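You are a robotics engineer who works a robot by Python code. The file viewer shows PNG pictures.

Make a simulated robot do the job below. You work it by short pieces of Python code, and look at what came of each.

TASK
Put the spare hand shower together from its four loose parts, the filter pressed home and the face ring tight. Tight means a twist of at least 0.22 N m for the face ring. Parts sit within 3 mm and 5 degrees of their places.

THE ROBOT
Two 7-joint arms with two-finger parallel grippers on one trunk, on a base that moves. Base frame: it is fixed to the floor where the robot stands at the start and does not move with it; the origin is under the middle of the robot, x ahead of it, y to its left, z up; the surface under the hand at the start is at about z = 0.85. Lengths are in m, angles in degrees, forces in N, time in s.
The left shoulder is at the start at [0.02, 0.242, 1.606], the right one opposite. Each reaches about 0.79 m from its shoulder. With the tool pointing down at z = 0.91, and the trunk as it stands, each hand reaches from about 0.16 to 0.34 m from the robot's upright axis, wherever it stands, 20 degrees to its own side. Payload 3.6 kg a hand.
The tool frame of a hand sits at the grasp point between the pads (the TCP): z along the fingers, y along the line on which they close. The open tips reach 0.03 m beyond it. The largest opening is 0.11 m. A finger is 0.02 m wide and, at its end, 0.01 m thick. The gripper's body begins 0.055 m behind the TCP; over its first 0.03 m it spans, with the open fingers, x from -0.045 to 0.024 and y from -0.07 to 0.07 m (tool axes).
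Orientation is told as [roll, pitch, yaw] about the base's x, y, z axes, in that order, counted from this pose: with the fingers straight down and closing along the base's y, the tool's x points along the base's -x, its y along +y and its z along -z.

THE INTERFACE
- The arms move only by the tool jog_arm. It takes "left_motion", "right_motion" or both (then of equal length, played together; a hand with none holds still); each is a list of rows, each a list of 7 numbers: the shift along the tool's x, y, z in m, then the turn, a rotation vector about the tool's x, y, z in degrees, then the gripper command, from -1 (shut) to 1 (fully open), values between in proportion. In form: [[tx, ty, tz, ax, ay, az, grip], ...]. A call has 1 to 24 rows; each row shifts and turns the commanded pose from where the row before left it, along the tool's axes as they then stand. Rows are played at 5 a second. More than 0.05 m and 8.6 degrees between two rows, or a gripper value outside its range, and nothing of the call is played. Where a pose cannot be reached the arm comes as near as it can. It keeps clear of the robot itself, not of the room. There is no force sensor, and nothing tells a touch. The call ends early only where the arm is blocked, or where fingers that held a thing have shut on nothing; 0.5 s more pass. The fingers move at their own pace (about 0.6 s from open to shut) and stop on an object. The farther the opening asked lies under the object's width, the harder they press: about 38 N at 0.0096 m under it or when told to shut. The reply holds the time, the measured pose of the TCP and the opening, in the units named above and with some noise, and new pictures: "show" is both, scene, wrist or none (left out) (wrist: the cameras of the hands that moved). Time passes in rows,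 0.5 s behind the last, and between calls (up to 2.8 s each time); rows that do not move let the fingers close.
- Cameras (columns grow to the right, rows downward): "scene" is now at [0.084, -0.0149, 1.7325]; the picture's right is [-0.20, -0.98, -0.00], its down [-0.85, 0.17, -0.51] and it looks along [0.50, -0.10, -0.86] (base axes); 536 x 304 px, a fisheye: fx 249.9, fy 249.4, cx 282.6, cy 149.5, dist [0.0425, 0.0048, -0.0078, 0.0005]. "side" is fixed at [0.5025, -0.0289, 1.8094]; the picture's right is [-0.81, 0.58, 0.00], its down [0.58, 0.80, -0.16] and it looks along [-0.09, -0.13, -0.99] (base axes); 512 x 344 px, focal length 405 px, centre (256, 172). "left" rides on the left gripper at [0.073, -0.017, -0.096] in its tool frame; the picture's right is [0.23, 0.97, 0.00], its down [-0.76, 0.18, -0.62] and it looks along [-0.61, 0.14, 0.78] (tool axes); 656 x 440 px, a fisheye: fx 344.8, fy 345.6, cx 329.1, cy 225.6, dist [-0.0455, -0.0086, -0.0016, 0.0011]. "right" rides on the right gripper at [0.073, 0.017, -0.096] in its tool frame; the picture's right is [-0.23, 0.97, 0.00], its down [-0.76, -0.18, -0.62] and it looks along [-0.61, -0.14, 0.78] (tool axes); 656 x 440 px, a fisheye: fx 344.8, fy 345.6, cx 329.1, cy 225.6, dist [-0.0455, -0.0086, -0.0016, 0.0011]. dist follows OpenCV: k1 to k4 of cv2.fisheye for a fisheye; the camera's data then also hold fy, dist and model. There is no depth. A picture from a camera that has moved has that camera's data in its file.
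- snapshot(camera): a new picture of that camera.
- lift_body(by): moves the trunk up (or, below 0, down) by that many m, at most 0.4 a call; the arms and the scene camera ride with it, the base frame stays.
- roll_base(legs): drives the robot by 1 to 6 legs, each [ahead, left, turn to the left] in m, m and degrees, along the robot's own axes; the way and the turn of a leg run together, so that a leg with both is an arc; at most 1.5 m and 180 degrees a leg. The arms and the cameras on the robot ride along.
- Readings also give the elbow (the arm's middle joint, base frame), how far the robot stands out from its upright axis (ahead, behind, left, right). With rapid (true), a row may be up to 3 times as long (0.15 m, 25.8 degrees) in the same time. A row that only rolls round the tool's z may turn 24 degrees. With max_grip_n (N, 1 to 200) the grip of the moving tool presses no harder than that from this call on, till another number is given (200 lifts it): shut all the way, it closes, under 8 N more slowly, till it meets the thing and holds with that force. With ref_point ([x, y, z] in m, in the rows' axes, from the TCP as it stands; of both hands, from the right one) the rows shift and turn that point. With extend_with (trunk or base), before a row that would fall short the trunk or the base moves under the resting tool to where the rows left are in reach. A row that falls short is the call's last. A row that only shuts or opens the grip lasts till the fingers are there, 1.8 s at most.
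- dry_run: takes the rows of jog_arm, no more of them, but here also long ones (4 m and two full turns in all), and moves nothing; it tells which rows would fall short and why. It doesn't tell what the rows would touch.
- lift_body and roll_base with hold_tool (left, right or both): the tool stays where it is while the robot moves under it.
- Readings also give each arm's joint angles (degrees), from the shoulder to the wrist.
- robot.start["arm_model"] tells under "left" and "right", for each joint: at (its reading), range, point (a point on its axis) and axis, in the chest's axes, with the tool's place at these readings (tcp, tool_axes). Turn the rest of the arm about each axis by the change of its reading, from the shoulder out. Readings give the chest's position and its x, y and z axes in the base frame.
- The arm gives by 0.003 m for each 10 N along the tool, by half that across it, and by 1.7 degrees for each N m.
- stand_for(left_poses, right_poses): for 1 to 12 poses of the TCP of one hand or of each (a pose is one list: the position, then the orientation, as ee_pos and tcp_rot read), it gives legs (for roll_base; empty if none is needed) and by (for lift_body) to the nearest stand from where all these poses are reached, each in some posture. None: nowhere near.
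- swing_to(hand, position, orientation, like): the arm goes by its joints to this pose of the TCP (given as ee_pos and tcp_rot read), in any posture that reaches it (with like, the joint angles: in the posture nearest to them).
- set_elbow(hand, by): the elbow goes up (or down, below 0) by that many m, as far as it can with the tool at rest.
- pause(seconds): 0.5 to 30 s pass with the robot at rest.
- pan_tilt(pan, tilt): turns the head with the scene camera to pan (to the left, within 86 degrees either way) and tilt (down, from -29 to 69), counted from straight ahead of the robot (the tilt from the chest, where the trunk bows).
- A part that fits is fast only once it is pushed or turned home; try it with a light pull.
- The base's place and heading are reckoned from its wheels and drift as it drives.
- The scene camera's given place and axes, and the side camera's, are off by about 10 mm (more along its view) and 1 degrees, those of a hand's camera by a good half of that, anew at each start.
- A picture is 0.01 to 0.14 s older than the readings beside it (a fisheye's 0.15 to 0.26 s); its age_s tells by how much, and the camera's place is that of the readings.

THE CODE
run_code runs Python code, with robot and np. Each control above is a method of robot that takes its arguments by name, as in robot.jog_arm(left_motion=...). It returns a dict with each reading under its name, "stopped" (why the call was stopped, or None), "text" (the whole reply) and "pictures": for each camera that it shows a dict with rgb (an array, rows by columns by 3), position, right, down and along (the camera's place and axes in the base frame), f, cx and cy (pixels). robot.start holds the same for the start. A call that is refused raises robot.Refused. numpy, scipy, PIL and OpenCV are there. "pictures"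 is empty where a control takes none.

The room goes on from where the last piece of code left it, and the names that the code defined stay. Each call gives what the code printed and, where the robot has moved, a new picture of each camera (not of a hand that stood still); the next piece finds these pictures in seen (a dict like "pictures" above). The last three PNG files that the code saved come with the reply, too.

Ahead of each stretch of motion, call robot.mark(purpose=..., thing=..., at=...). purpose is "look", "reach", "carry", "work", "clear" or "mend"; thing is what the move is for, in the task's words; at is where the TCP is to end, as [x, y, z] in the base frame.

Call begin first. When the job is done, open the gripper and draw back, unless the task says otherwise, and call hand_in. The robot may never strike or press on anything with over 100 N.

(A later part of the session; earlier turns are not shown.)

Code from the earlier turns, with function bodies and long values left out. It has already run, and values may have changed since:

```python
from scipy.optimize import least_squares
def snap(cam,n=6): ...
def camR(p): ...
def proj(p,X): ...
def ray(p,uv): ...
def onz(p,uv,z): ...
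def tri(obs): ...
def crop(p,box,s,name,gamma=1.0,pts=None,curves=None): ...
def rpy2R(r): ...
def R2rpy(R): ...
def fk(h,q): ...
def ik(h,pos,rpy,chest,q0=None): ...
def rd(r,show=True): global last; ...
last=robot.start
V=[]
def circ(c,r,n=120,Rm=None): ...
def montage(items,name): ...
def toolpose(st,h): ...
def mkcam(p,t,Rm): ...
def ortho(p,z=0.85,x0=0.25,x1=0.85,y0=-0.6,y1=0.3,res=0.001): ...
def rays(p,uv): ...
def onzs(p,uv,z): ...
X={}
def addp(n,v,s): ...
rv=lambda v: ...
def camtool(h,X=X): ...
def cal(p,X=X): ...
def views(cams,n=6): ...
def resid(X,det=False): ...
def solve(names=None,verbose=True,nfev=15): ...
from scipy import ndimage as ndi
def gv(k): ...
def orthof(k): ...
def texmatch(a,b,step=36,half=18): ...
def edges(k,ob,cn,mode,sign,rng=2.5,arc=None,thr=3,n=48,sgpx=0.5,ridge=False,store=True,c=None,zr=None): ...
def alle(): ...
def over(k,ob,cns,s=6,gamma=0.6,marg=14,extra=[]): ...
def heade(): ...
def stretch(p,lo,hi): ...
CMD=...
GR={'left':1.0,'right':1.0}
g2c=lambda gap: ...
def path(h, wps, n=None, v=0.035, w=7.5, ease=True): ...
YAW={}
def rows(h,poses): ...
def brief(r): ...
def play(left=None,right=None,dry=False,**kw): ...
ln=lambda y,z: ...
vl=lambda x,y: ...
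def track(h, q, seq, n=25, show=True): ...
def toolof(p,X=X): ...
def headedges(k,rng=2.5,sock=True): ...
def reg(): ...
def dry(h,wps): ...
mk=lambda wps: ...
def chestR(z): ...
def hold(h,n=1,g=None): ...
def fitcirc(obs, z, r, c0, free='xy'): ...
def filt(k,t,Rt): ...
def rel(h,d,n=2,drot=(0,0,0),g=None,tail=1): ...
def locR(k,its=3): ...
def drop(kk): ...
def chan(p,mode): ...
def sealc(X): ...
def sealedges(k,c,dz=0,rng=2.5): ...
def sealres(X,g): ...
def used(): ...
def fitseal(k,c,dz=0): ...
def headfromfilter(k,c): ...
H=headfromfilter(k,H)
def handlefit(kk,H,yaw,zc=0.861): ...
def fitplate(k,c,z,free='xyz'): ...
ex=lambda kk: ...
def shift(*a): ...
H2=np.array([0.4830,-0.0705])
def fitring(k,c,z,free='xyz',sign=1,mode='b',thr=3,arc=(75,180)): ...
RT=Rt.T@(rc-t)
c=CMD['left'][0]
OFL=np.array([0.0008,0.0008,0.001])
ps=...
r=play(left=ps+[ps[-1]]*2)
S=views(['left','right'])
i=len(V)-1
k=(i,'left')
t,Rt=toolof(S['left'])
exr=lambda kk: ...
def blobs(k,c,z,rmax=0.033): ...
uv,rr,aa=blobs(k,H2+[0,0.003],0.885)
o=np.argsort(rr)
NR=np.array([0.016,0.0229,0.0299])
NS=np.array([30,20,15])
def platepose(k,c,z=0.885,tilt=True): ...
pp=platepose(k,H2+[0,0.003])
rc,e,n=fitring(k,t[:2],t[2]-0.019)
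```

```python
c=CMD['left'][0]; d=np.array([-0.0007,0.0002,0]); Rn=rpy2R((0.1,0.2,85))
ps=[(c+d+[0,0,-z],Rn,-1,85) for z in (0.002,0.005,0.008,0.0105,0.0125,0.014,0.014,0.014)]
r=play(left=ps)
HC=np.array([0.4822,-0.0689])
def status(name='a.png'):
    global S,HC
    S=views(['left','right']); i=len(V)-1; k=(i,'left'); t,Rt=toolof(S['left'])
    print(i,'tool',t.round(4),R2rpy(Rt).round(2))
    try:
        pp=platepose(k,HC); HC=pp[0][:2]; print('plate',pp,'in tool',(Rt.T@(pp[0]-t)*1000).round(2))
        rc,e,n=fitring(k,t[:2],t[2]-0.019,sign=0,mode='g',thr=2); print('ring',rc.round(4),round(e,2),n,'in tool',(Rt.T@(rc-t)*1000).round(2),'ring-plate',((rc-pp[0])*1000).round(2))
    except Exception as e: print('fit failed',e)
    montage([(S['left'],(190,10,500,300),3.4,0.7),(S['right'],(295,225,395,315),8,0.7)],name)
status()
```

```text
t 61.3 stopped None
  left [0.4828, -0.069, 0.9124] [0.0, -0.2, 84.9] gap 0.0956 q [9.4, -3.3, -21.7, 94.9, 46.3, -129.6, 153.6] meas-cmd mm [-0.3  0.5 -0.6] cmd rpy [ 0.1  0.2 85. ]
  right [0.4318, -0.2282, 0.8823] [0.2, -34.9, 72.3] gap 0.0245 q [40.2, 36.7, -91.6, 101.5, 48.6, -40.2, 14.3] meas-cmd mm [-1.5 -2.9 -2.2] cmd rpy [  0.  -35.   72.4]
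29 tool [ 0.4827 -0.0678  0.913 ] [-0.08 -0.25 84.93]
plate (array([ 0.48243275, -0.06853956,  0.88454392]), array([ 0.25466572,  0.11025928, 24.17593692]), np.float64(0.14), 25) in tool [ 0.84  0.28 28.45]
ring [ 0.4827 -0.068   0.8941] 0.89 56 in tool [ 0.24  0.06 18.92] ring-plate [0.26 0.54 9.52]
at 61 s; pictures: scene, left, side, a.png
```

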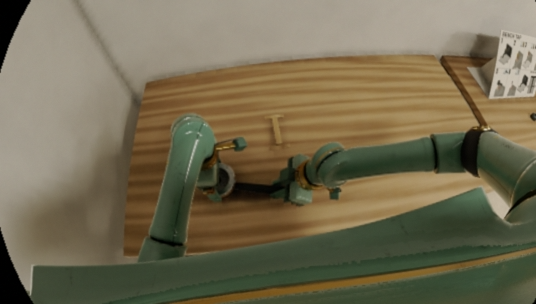

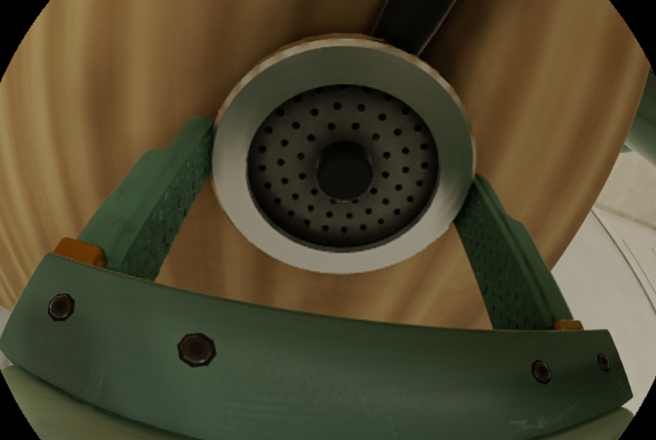

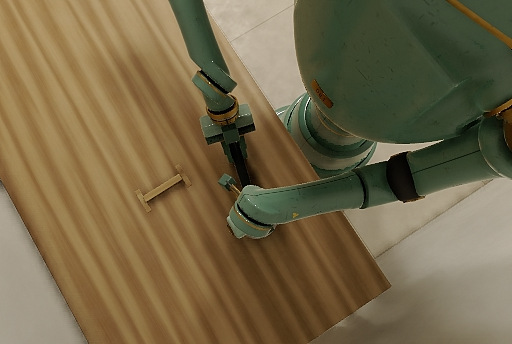

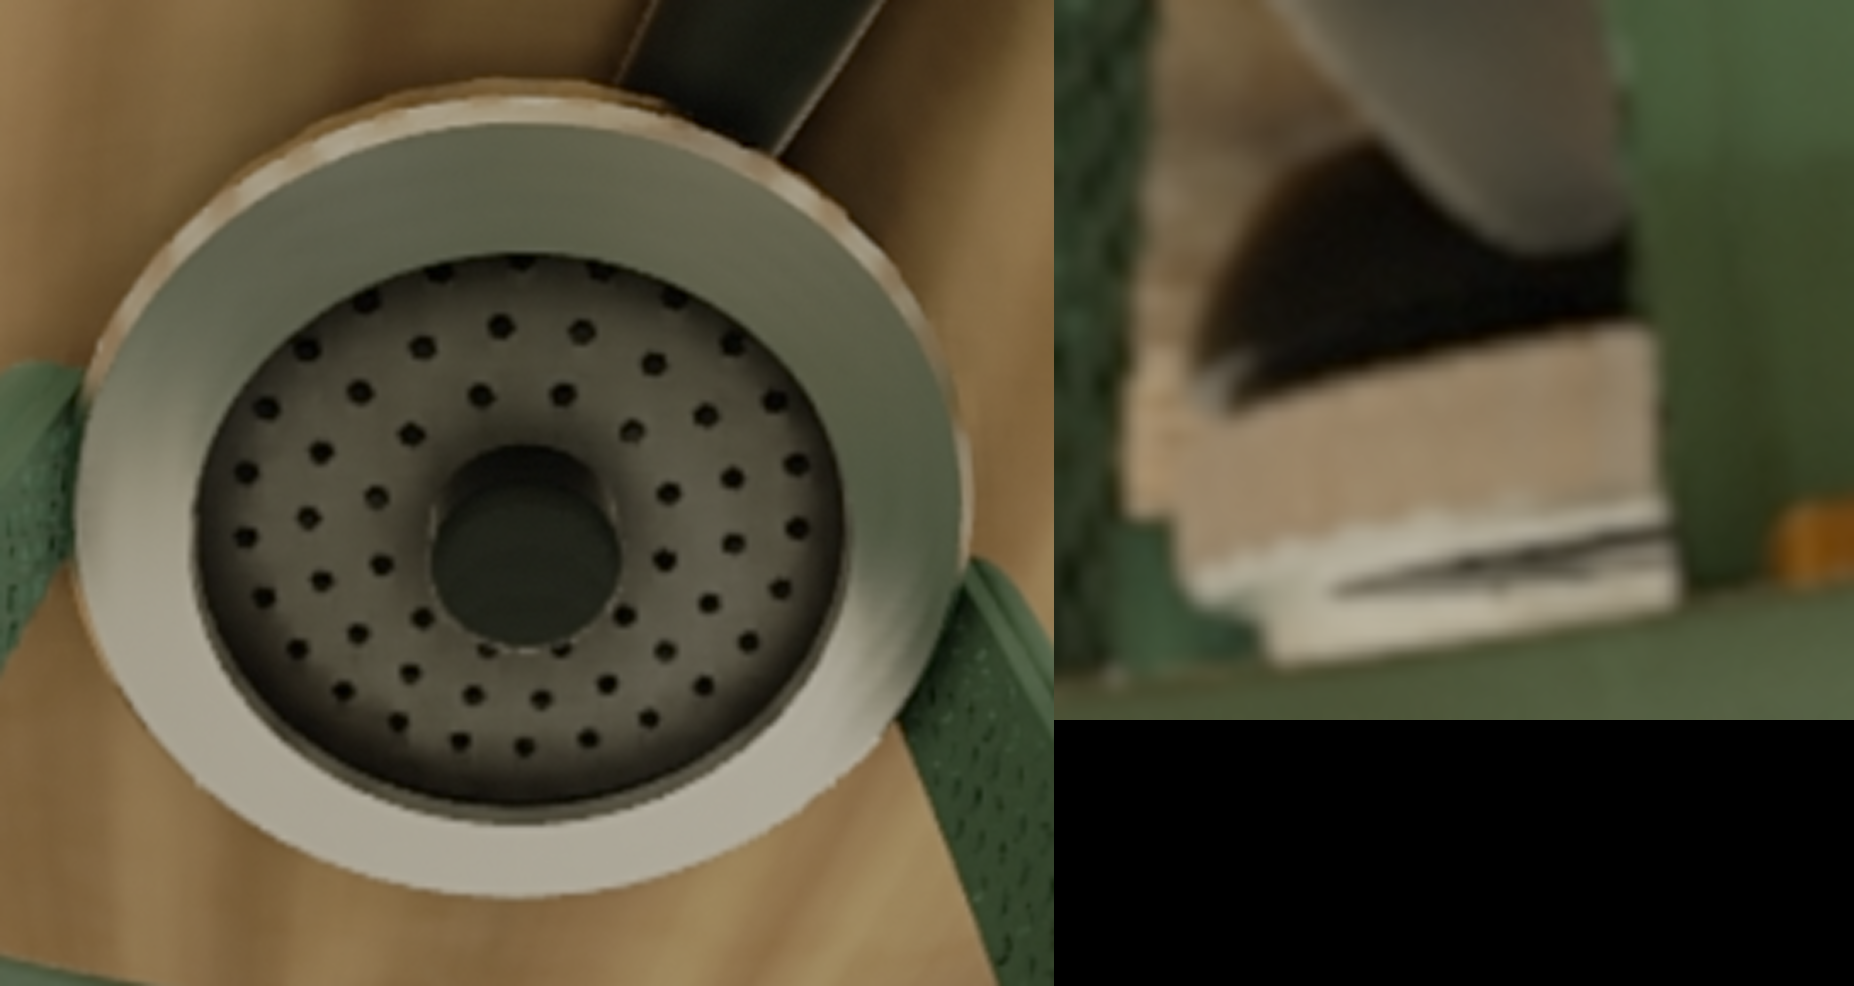

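```python
r=play(left=rel('left',(-0.0001,-0.0002,-0.004),n=3,tail=2)); status()
```

```text
t 62.4 stopped None
  left [0.4827, -0.0691, 0.9122] [-0.2, -0.2, 84.9] gap 0.0956 q [9.4, -3.2, -21.8, 94.9, 46.1, -129.2, 153.4] meas-cmd mm [-0.3  0.6  3.2] cmd rpy [ 0.1  0.2 85. ]
  right [0.4317, -0.2282, 0.8823] [0.2, -34.9, 72.3] gap 0.0245 q [40.2, 36.7, -91.6, 101.4, 48.5, -40.2, 14.3] meas-cmd mm [-1.6 -2.9 -2.2] cmd rpy [  0.  -35.   72.4]
30 tool [ 0.4833 -0.0683  0.9128] [-0.26 -0.2  84.99]
plate (array([ 0.48310551, -0.06893933,  0.88448114]), array([ 0.1020716 ,  0.10578394, 24.19724868]), np.float64(0.14), 25) in tool [ 0.8   0.27 28.3 ]
ring [ 0.4834 -0.0684  0.8939] 1.05 56 in tool [ 0.2   0.03 18.88] ring-plate [0.25 0.55 9.43]
at 62 s; pictures: scene, side, a.png
```

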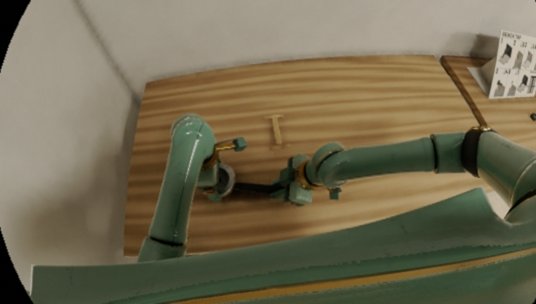

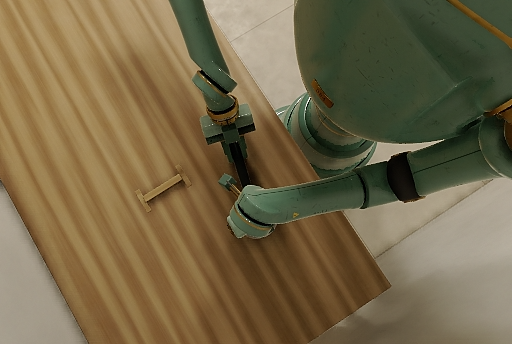

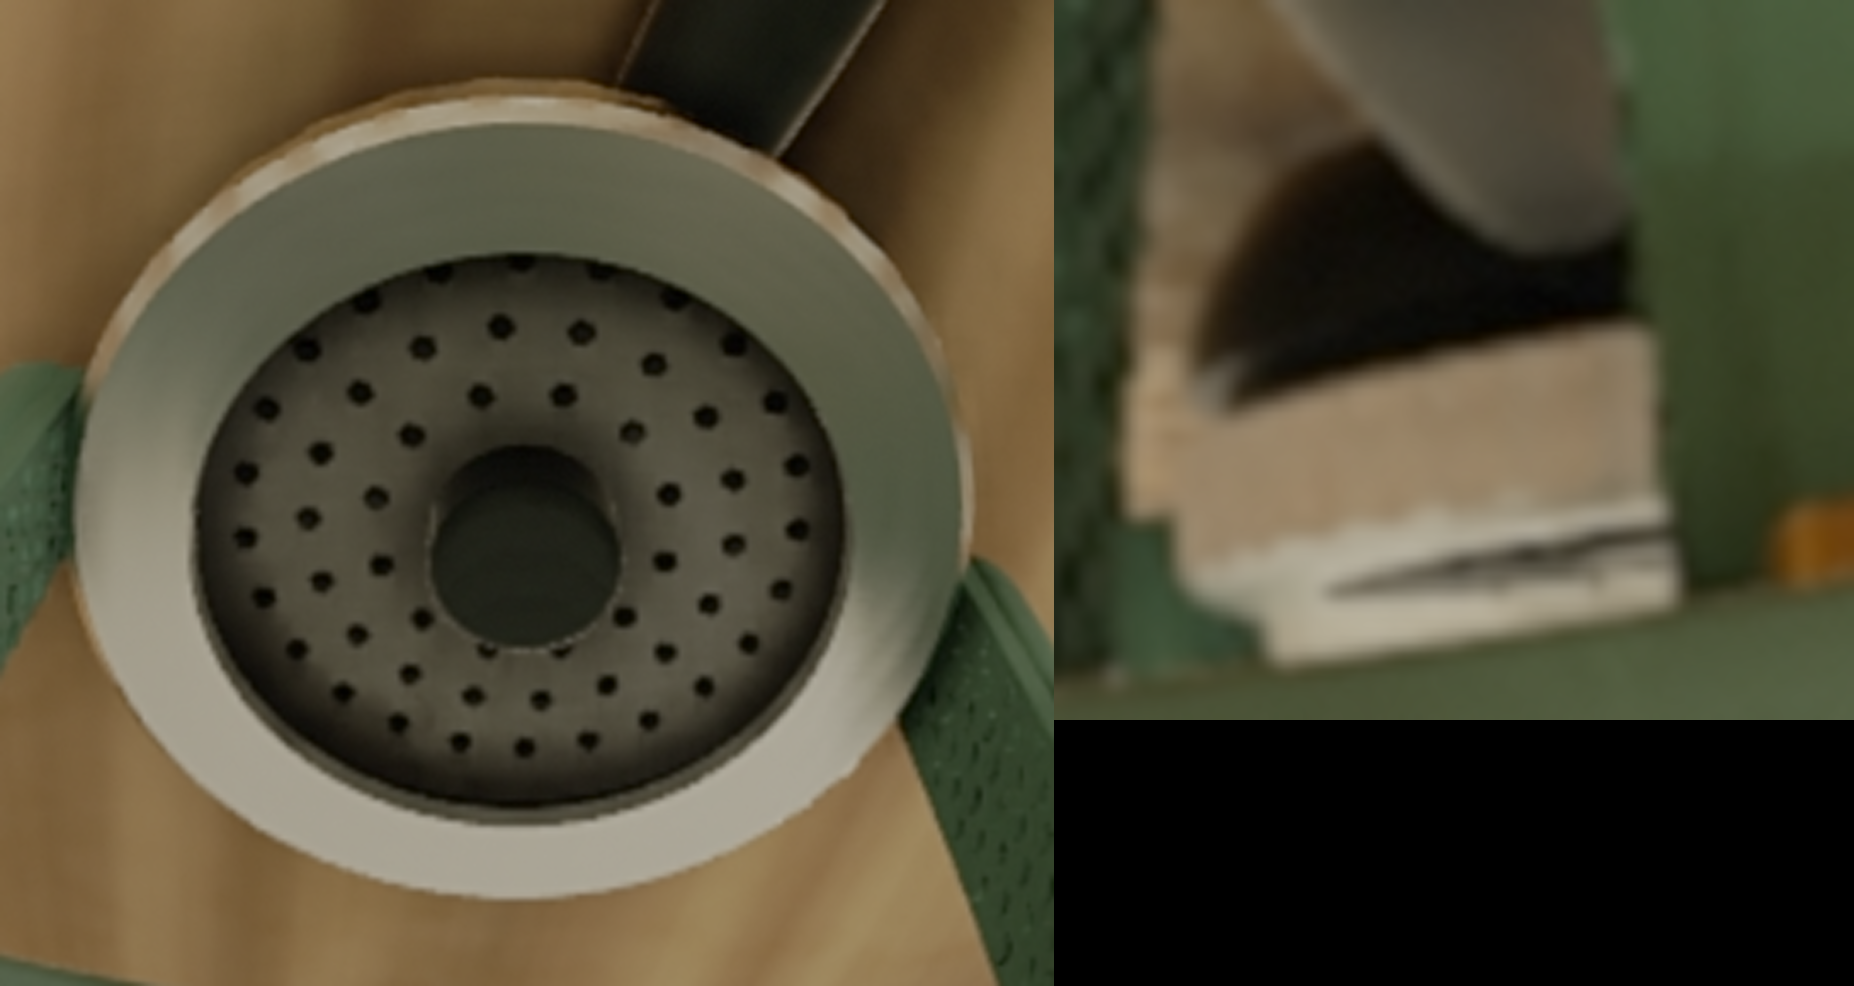

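```python
def turn(h,steps,dz=0,g=None,tail=2):
    p,Rr=CMD[h]; y=YAW[h]; out=[]
    for j,a in enumerate(steps):
        if j==0: p=p+[0,0,dz]
        Rr=Rr@rv([0,0,np.radians(a)]); y-=a; out.append((p,Rr,GR[h] if g is None else g,y))
    return out+[out[-1]]*tail
_rows=rows
def rows(h,poses): return [[0.0 if abs(x)<1e-7 else x for x in r_] for r_ in _rows(h,poses)]
robot.mark(purpose='work',thing='face ring',at=[0.4828,-0.0688,0.909])
play(left=turn('left',[8]+[20]*15),dry=True)
r=play(left=turn('left',[8]+[18]*8+[8],dz=0.001),max_grip_n=10); status()
```

```text
every row is in reach
t 65.0 stopped None
  left [0.4819, -0.0693, 0.9113] [0.1, -0.2, -74.8] gap 0.0957 q [27.6, 20.1, -55.0, 94.6, 70.1, -114.4, 15.8] meas-cmd mm [-1.1  0.4  1.3] cmd rpy [ -0.2  -0.2 -75. ]
  right [0.4316, -0.2283, 0.8823] [0.1, -34.9, 72.3] gap 0.0245 q [40.1, 36.7, -91.6, 101.4, 48.4, -40.2, 14.3] meas-cmd mm [-1.7 -3.  -2.2] cmd rpy [  0.  -35.   72.4]
31 tool [ 0.4826 -0.0702  0.9117] [  0.15  -0.31 -74.79]
plate (array([ 0.4826517 , -0.07117399,  0.88534971]), array([-0.67829928, -0.48416874, 23.88069867]), np.float64(0.17), 24) in tool [-0.82 -0.25 26.34]
ring [ 0.4827 -0.0704  0.8939] 1.25 56 in tool [-0.12  0.03 17.81] ring-plate [0.06 0.79 8.52]
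at 65 s; pictures: scene, left, side, a.png
```

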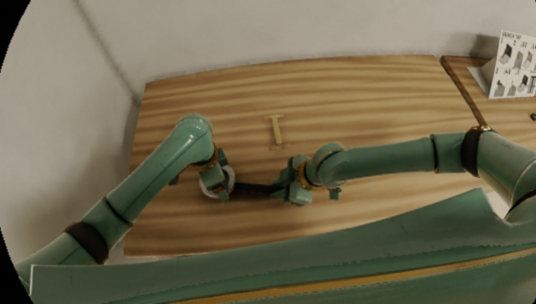

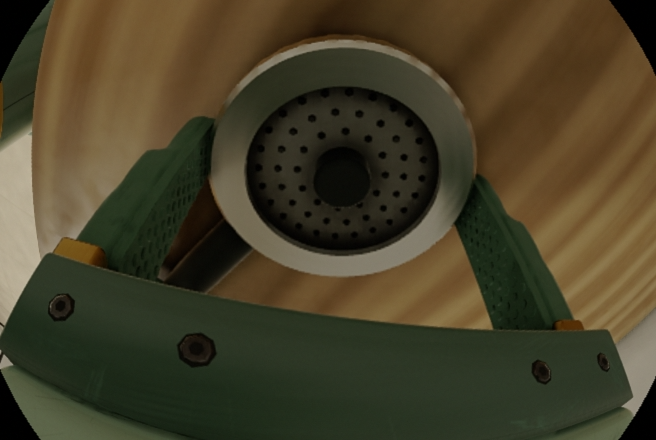

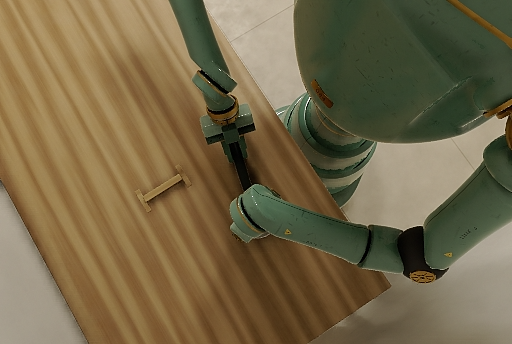

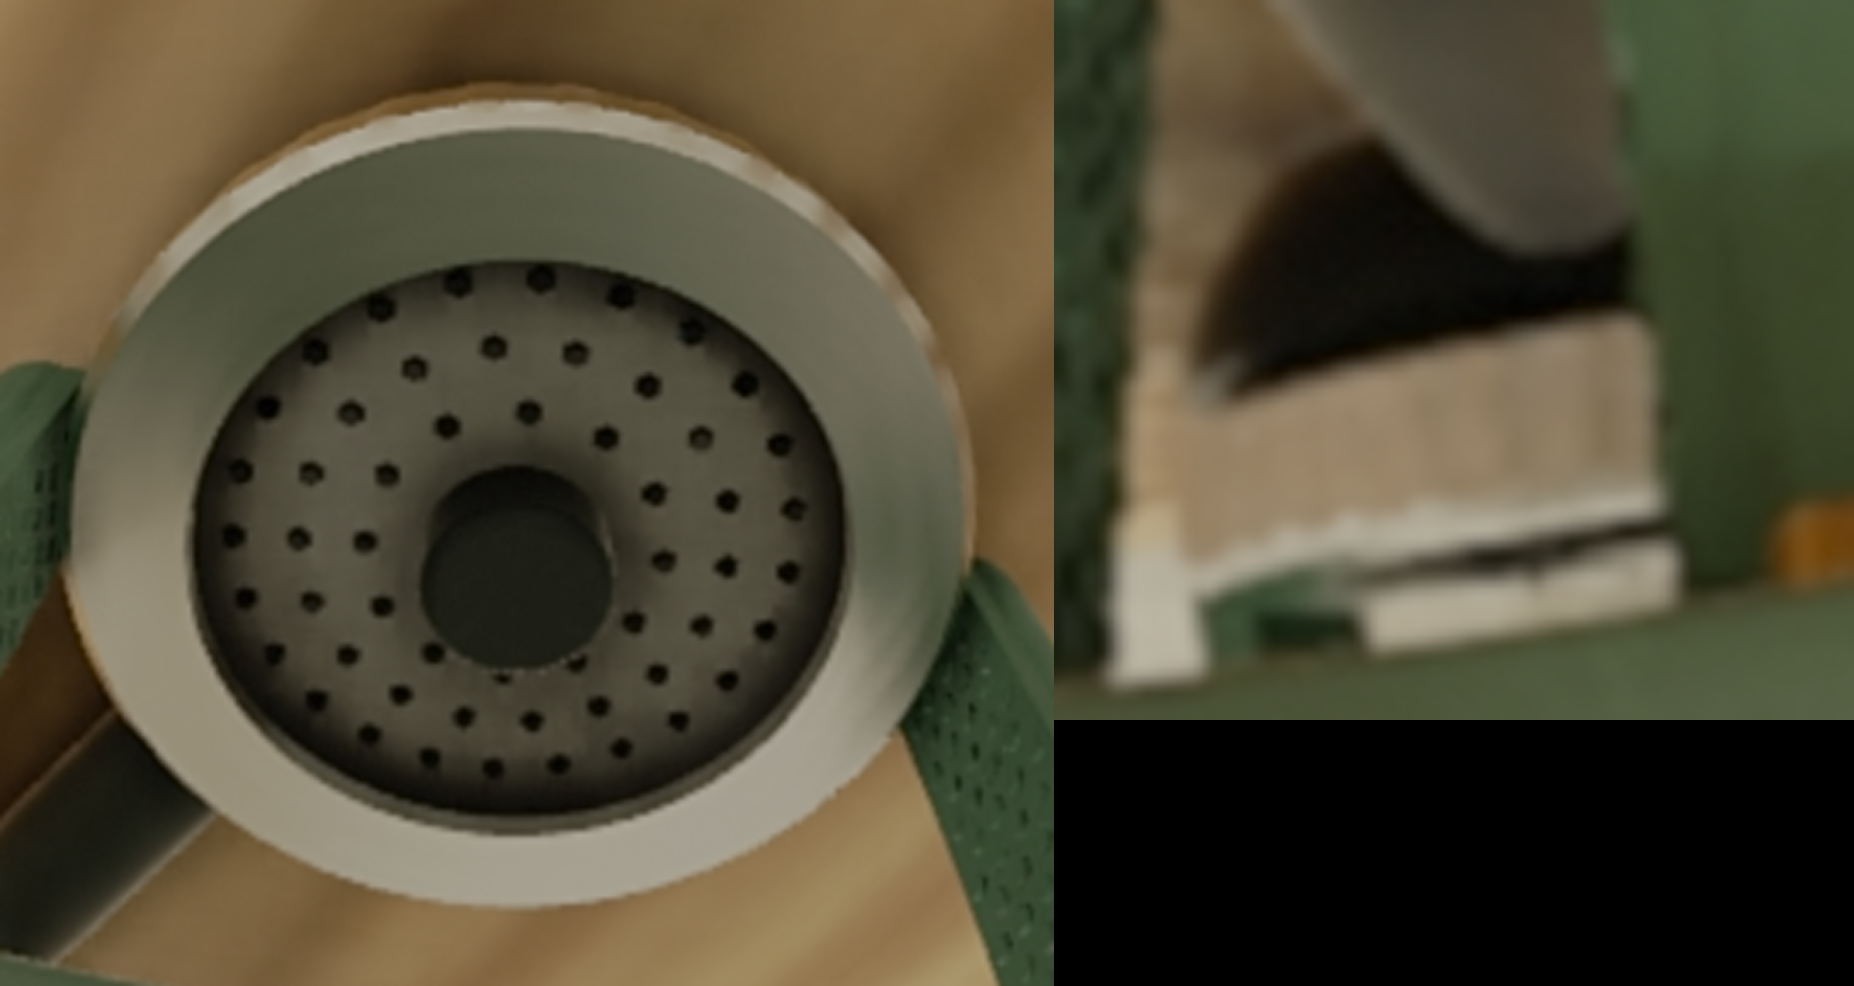

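```python
print(last['left_elbow'],last['stands out'],[v for k_,v in last.items() if 'allow' in k_])
ps=turn('left',[8]+[20]*8+[10],dz=-0.001); play(left=ps,dry=True)
r=play(left=ps); print(last['left_elbow'],last['stands out'],[v for k_,v in last.items() if 'allow' in k_]); status()
def ringedge(S):
    I=S['right']['rgbf'][...,0]; col=I[255:280,335:355].mean(1); s=np.arange(0,24,0.05); v=ndi.map_coordinates(col,[s],order=3,mode='nearest'); return round(255+s[np.argmax(v>(v[:60].mean()+v.max()*0.9)/2)],2)
print([ringedge(V[j]) for j in range(29,len(V))])
```

```text
[0.297, 0.1522, 1.1068] [0.429, 0.319, 0.4, 0.468] [[190.0, -170.0]]
every row is in reach
t 67.6 stopped None
  left [0.4836, -0.0683, 0.9097] [-0.2, -0.2, 107.2] gap 0.0957 q [43.1, 26.3, -77.0, 94.2, 76.9, -99.7, -156.5] meas-cmd mm [0.6 1.4 0.7] cmd rpy [  0.2   0.1 107. ]
  right [0.4318, -0.2284, 0.8823] [0.2, -34.9, 72.3] gap 0.0245 q [40.1, 36.7, -91.5, 101.5, 48.4, -40.2, 14.4] meas-cmd mm [-1.5 -3.1 -2.2] cmd rpy [  0.  -35.   72.4]
[0.3482, 0.1799, 1.1554] [0.429, 0.319, 0.423, 0.468] [[10.0, -350.0]]
32 tool [ 0.4821 -0.068   0.9093] [ -0.03  -0.24 107.22]
plate (array([ 0.48168033, -0.06839047,  0.88450602]), array([ 0.41158065,  0.23434814, 23.80937111]), np.float64(0.13), 25) in tool [ 0.33  0.52 24.83]
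ring [ 0.482  -0.0679  0.8925] 0.96 56 in tool [-0.06  0.07 16.86] ring-plate [0.32 0.47 7.97]
[np.float64(269.15), np.float64(269.0), np.float64(267.9), np.float64(266.5)]
at 68 s; pictures: scene, left, side, a.png
```

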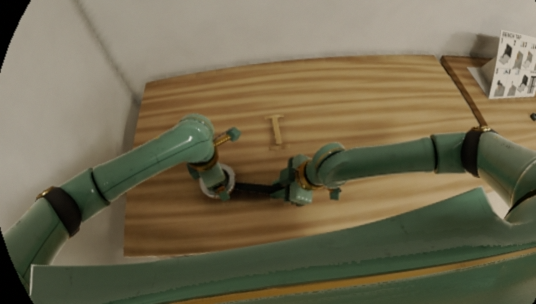

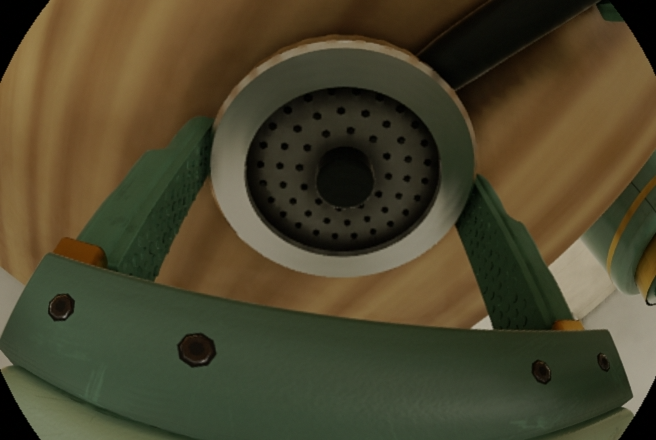

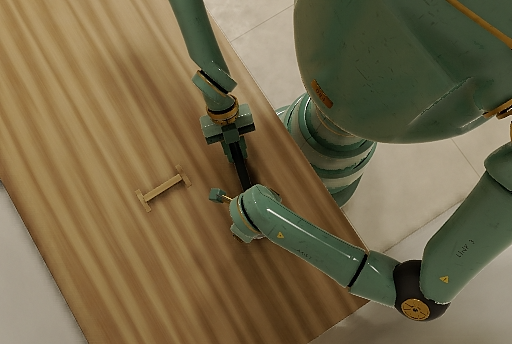

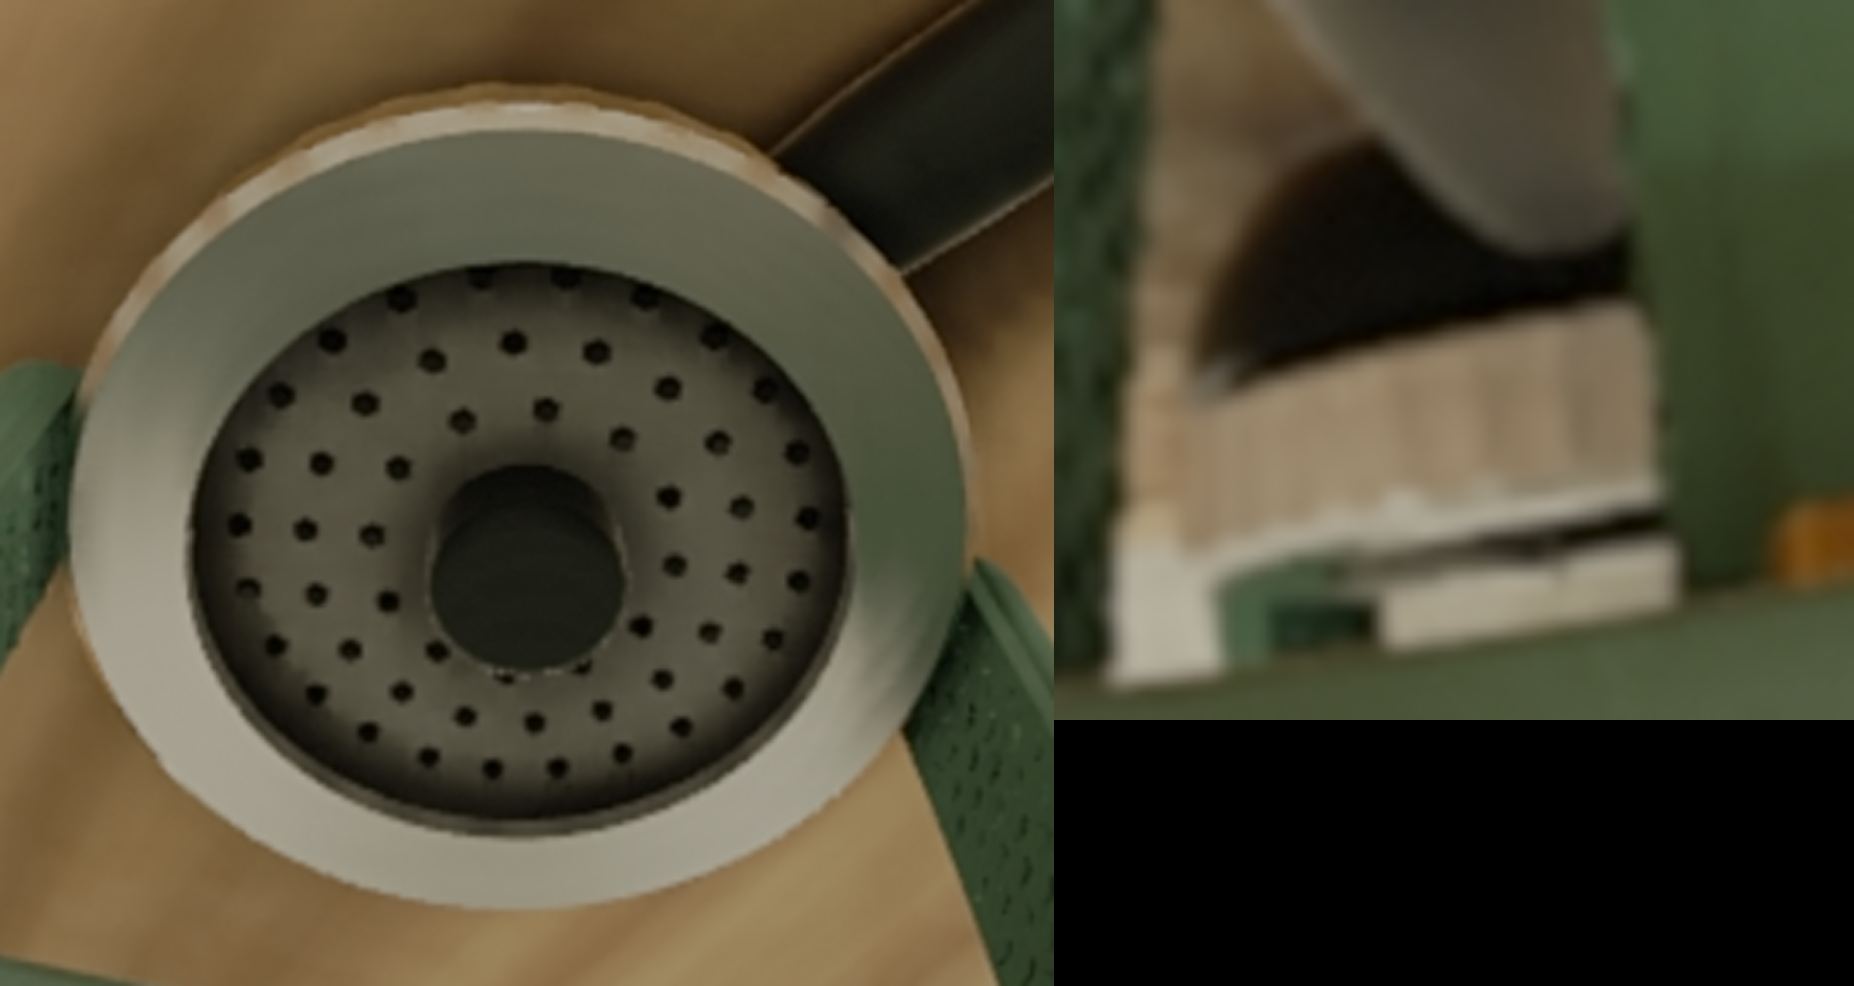

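```python
def regrip(gn,back=340):
    n=int(np.ceil((back-20)/23.5)); ps=hold('left',1,1.0)+turn('left',[-8]+[-(back-20)/n]*n+[-12],dz=0.0012,g=1.0,tail=1); ps+=[ps[-1][:2]+(-1,ps[-1][3])]
    r=play(left=ps,max_grip_n=gn); print(last['left_elbow'],last['stands out'],[v for k_,v in last.items() if 'allow' in k_]); return r
robot.mark(purpose='work',thing='face ring',at=[0.4828,-0.0688,0.909])
r=regrip(14,336); status('b.png')
if not r['stopped'] and r['left_finger_gap']>0.09:
    r=play(left=turn('left',[8]+[20]*8+[10],dz=-0.001)); status()
print([ringedge(V[j]) for j in range(29,len(V))])
```

```text
t 73.6 stopped None
  left [0.4836, -0.0682, 0.9091] [0.1, -0.2, 83.0] gap 0.0956 q [10.4, -0.8, -24.4, 94.1, 48.8, -128.4, 153.9] meas-cmd mm [ 0.6  1.5 -1.1] cmd rpy [ 0.1  0.2 83. ]
  right [0.4318, -0.2282, 0.8823] [0.3, -34.9, 72.3] gap 0.0245 q [40.2, 36.7, -91.6, 101.4, 48.7, -40.1, 14.2] meas-cmd mm [-1.5 -2.9 -2.2] cmd rpy [  0.  -35.   72.4]
[0.2213, 0.0521, 1.0681] [0.429, 0.319, 0.301, 0.468] [[350.0, -20.0]]
33 tool [ 0.4829 -0.0681  0.9094] [ 0.14 -0.27 82.98]
plate (array([ 0.48249426, -0.06853231,  0.8846631 ]), array([ 0.22424347,  0.24520437, 24.28848067]), np.float64(0.21), 26) in tool [ 0.63  0.31 24.73]
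ring [ 0.4828 -0.0681  0.8924] 1.0 56 in tool [ 0.1   0.05 16.96] ring-plate [0.33 0.45 7.76]
t 76.3 stopped None
  left [0.4826, -0.0683, 0.9083] [0.0, -0.1, -95.0] gap 0.0956 q [30.8, 22.0, -59.8, 94.2, 71.7, -111.0, -3.2] meas-cmd mm [-0.4  1.4 -0.9] cmd rpy [ -0.1  -0.2 -95. ]
  right [0.4319, -0.2278, 0.8823] [0.3, -35.0, 72.3] gap 0.0245 q [40.2, 36.7, -91.6, 101.4, 48.7, -40.1, 14.2] meas-cmd mm [-1.4 -2.5 -2.2] cmd rpy [  0.  -35.   72.4]
34 tool [ 0.4825 -0.0685  0.9087] [ -0.07  -0.23 -95.01]
plate (array([ 0.48228731, -0.06927691,  0.88506769]), array([-0.57080061, -0.14985271, 24.29938787]), np.float64(0.16), 24) in tool [-0.66 -0.1  23.64]
ring [ 0.4825 -0.0685  0.8919] 1.08 56 in tool [ 0.12  0.03 16.81] ring-plate [0.2  0.79 6.83]
[np.float64(269.15), np.float64(269.0), np.float64(267.9), np.float64(266.5), np.float64(266.4), np.float64(265.15)]
at 76 s; pictures: scene, left, side, b.png, a.png
```

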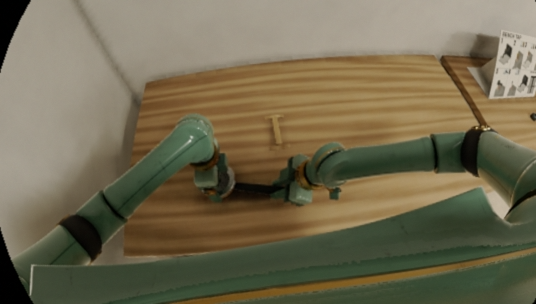

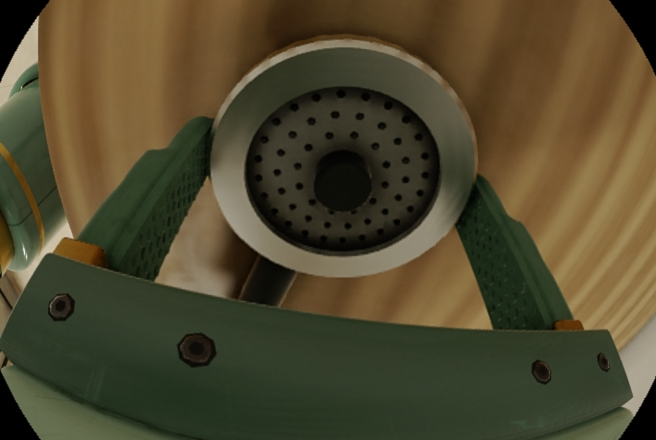

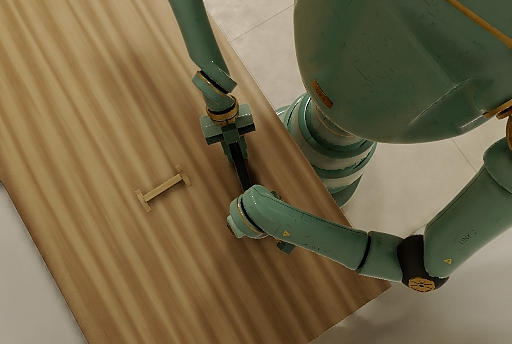

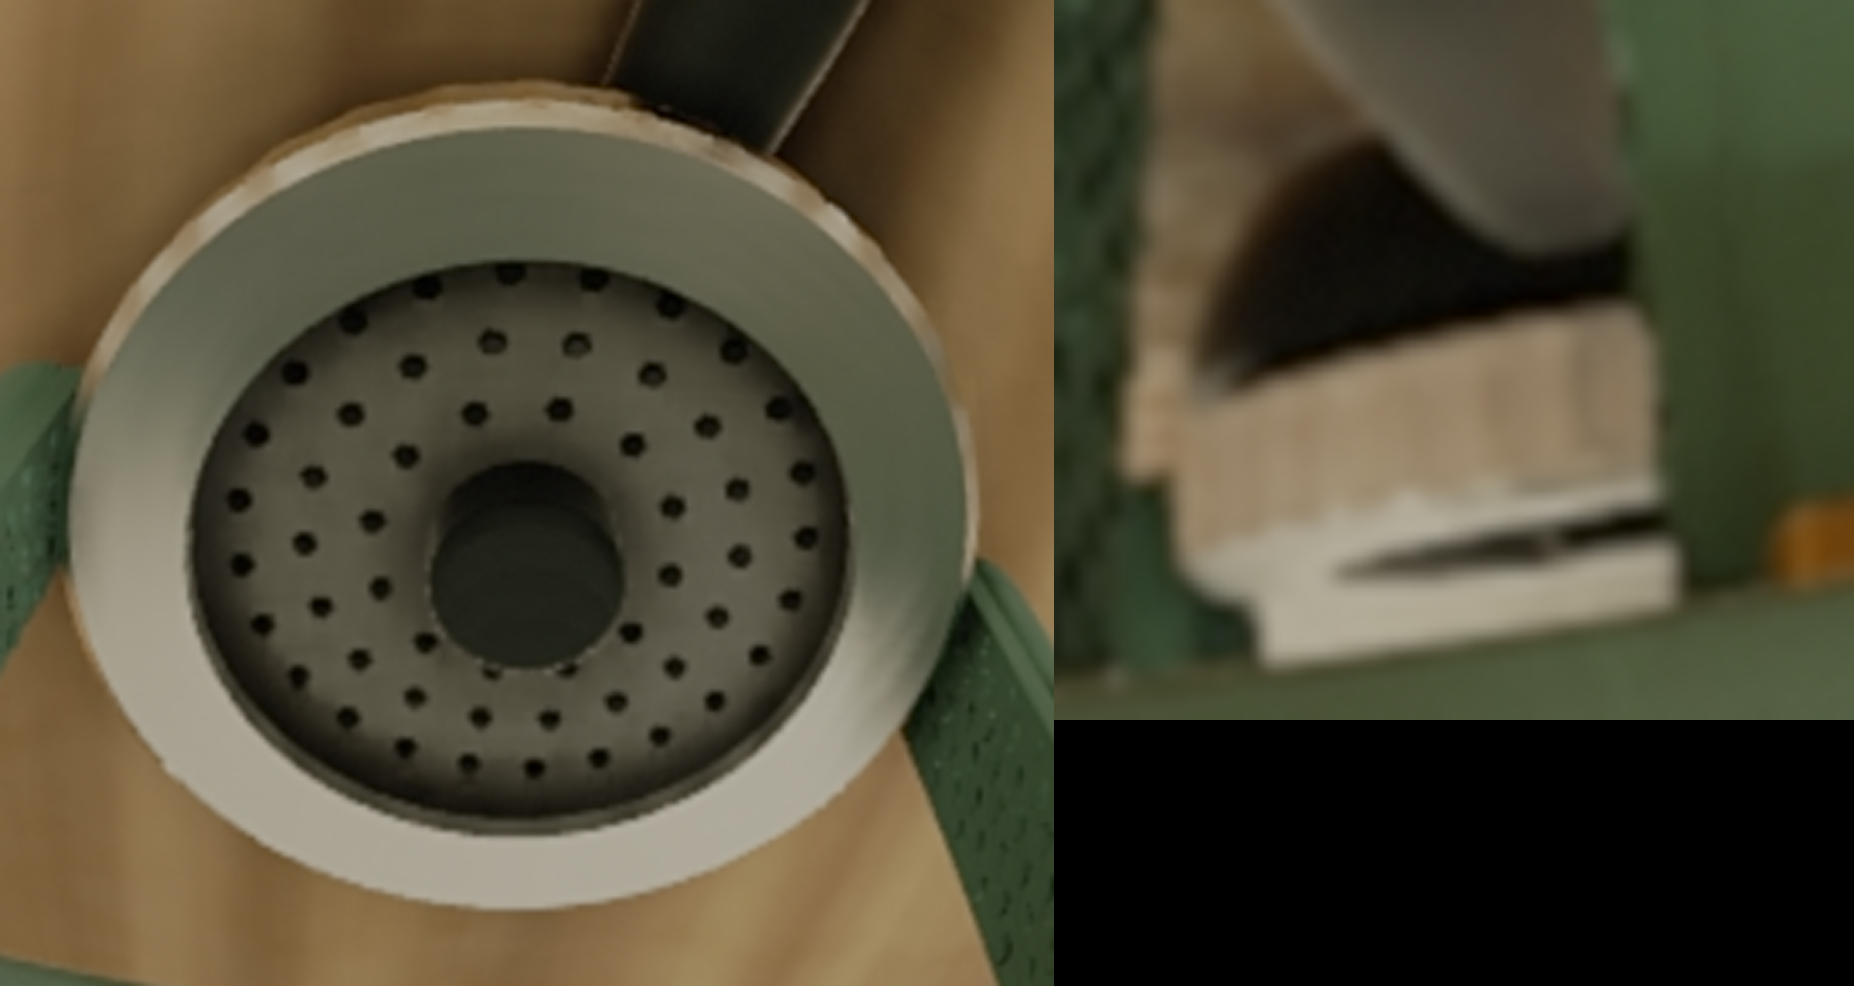

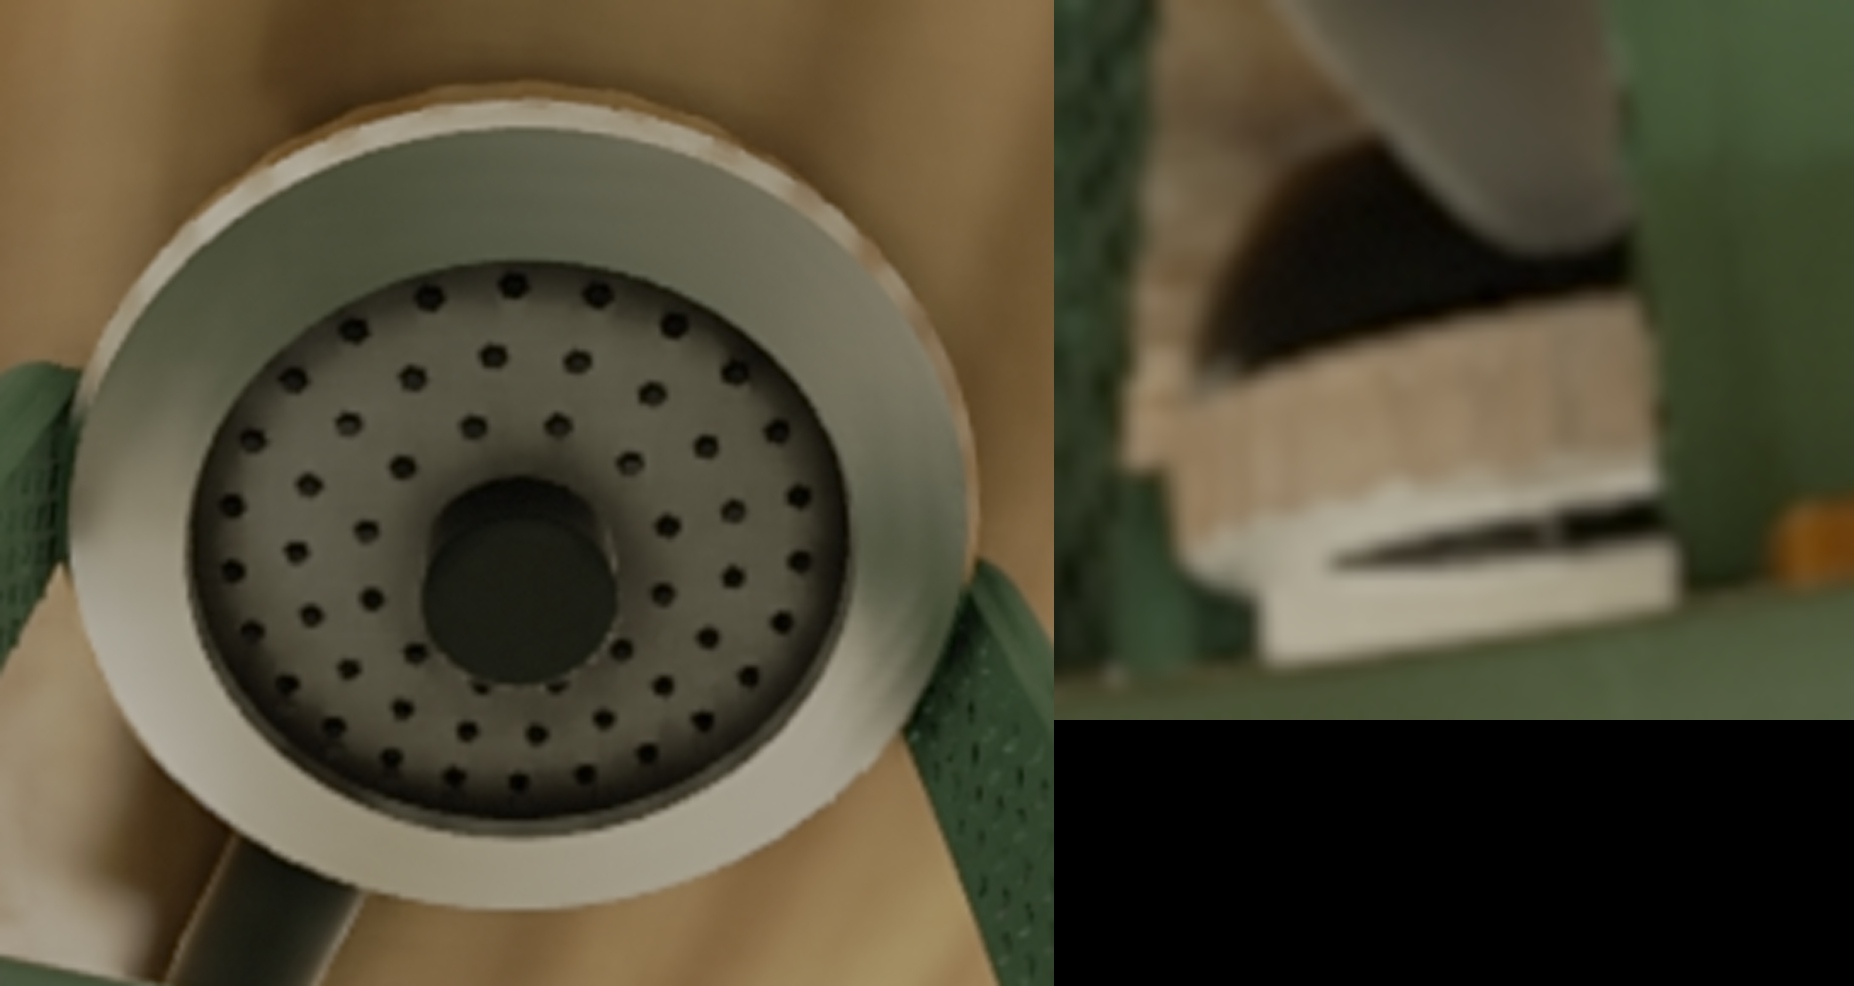

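```python
r=play(left=turn('left',[8]+[20.5]*7+[10],dz=-0.0005)); print(last['left_elbow'],[v for k_,v in last.items() if 'allow' in k_]); status()
print([float(ringedge(V[j])) for j in range(29,len(V))])
```

```text
t 78.5 stopped None
  left [0.4824, -0.0687, 0.9084] [0.1, -0.1, 103.4] gap 0.0956 q [43.2, 26.2, -77.3, 93.8, 76.8, -99.3, -160.5] meas-cmd mm [-0.6  1.  -0.3] cmd rpy [  0.2   0.2 103.5]
  right [0.4319, -0.2285, 0.8823] [0.2, -34.9, 72.4] gap 0.0245 q [40.1, 36.8, -91.5, 101.5, 48.5, -40.1, 14.3] meas-cmd mm [-1.4 -3.2 -2.2] cmd rpy [  0.  -35.   72.4]
[0.3476, 0.1791, 1.1558] [[10.0, -360.0]]
35 tool [ 0.4822 -0.0683  0.9084] [  0.01  -0.36 103.39]
plate (array([ 0.48177537, -0.06868016,  0.88569011]), array([ 0.52504112,  0.1218043 , 23.78837912]), np.float64(0.17), 26) in tool [ 0.45  0.53 22.74]
ring [ 0.4822 -0.0683  0.8919] 0.68 54 in tool [ 0.16  0.06 16.55] ring-plate [0.4  0.35 6.19]
[269.15, 269.0, 267.9, 266.5, 266.4, 265.15, 263.9]
at 79 s; pictures: scene, left, side, a.png
```

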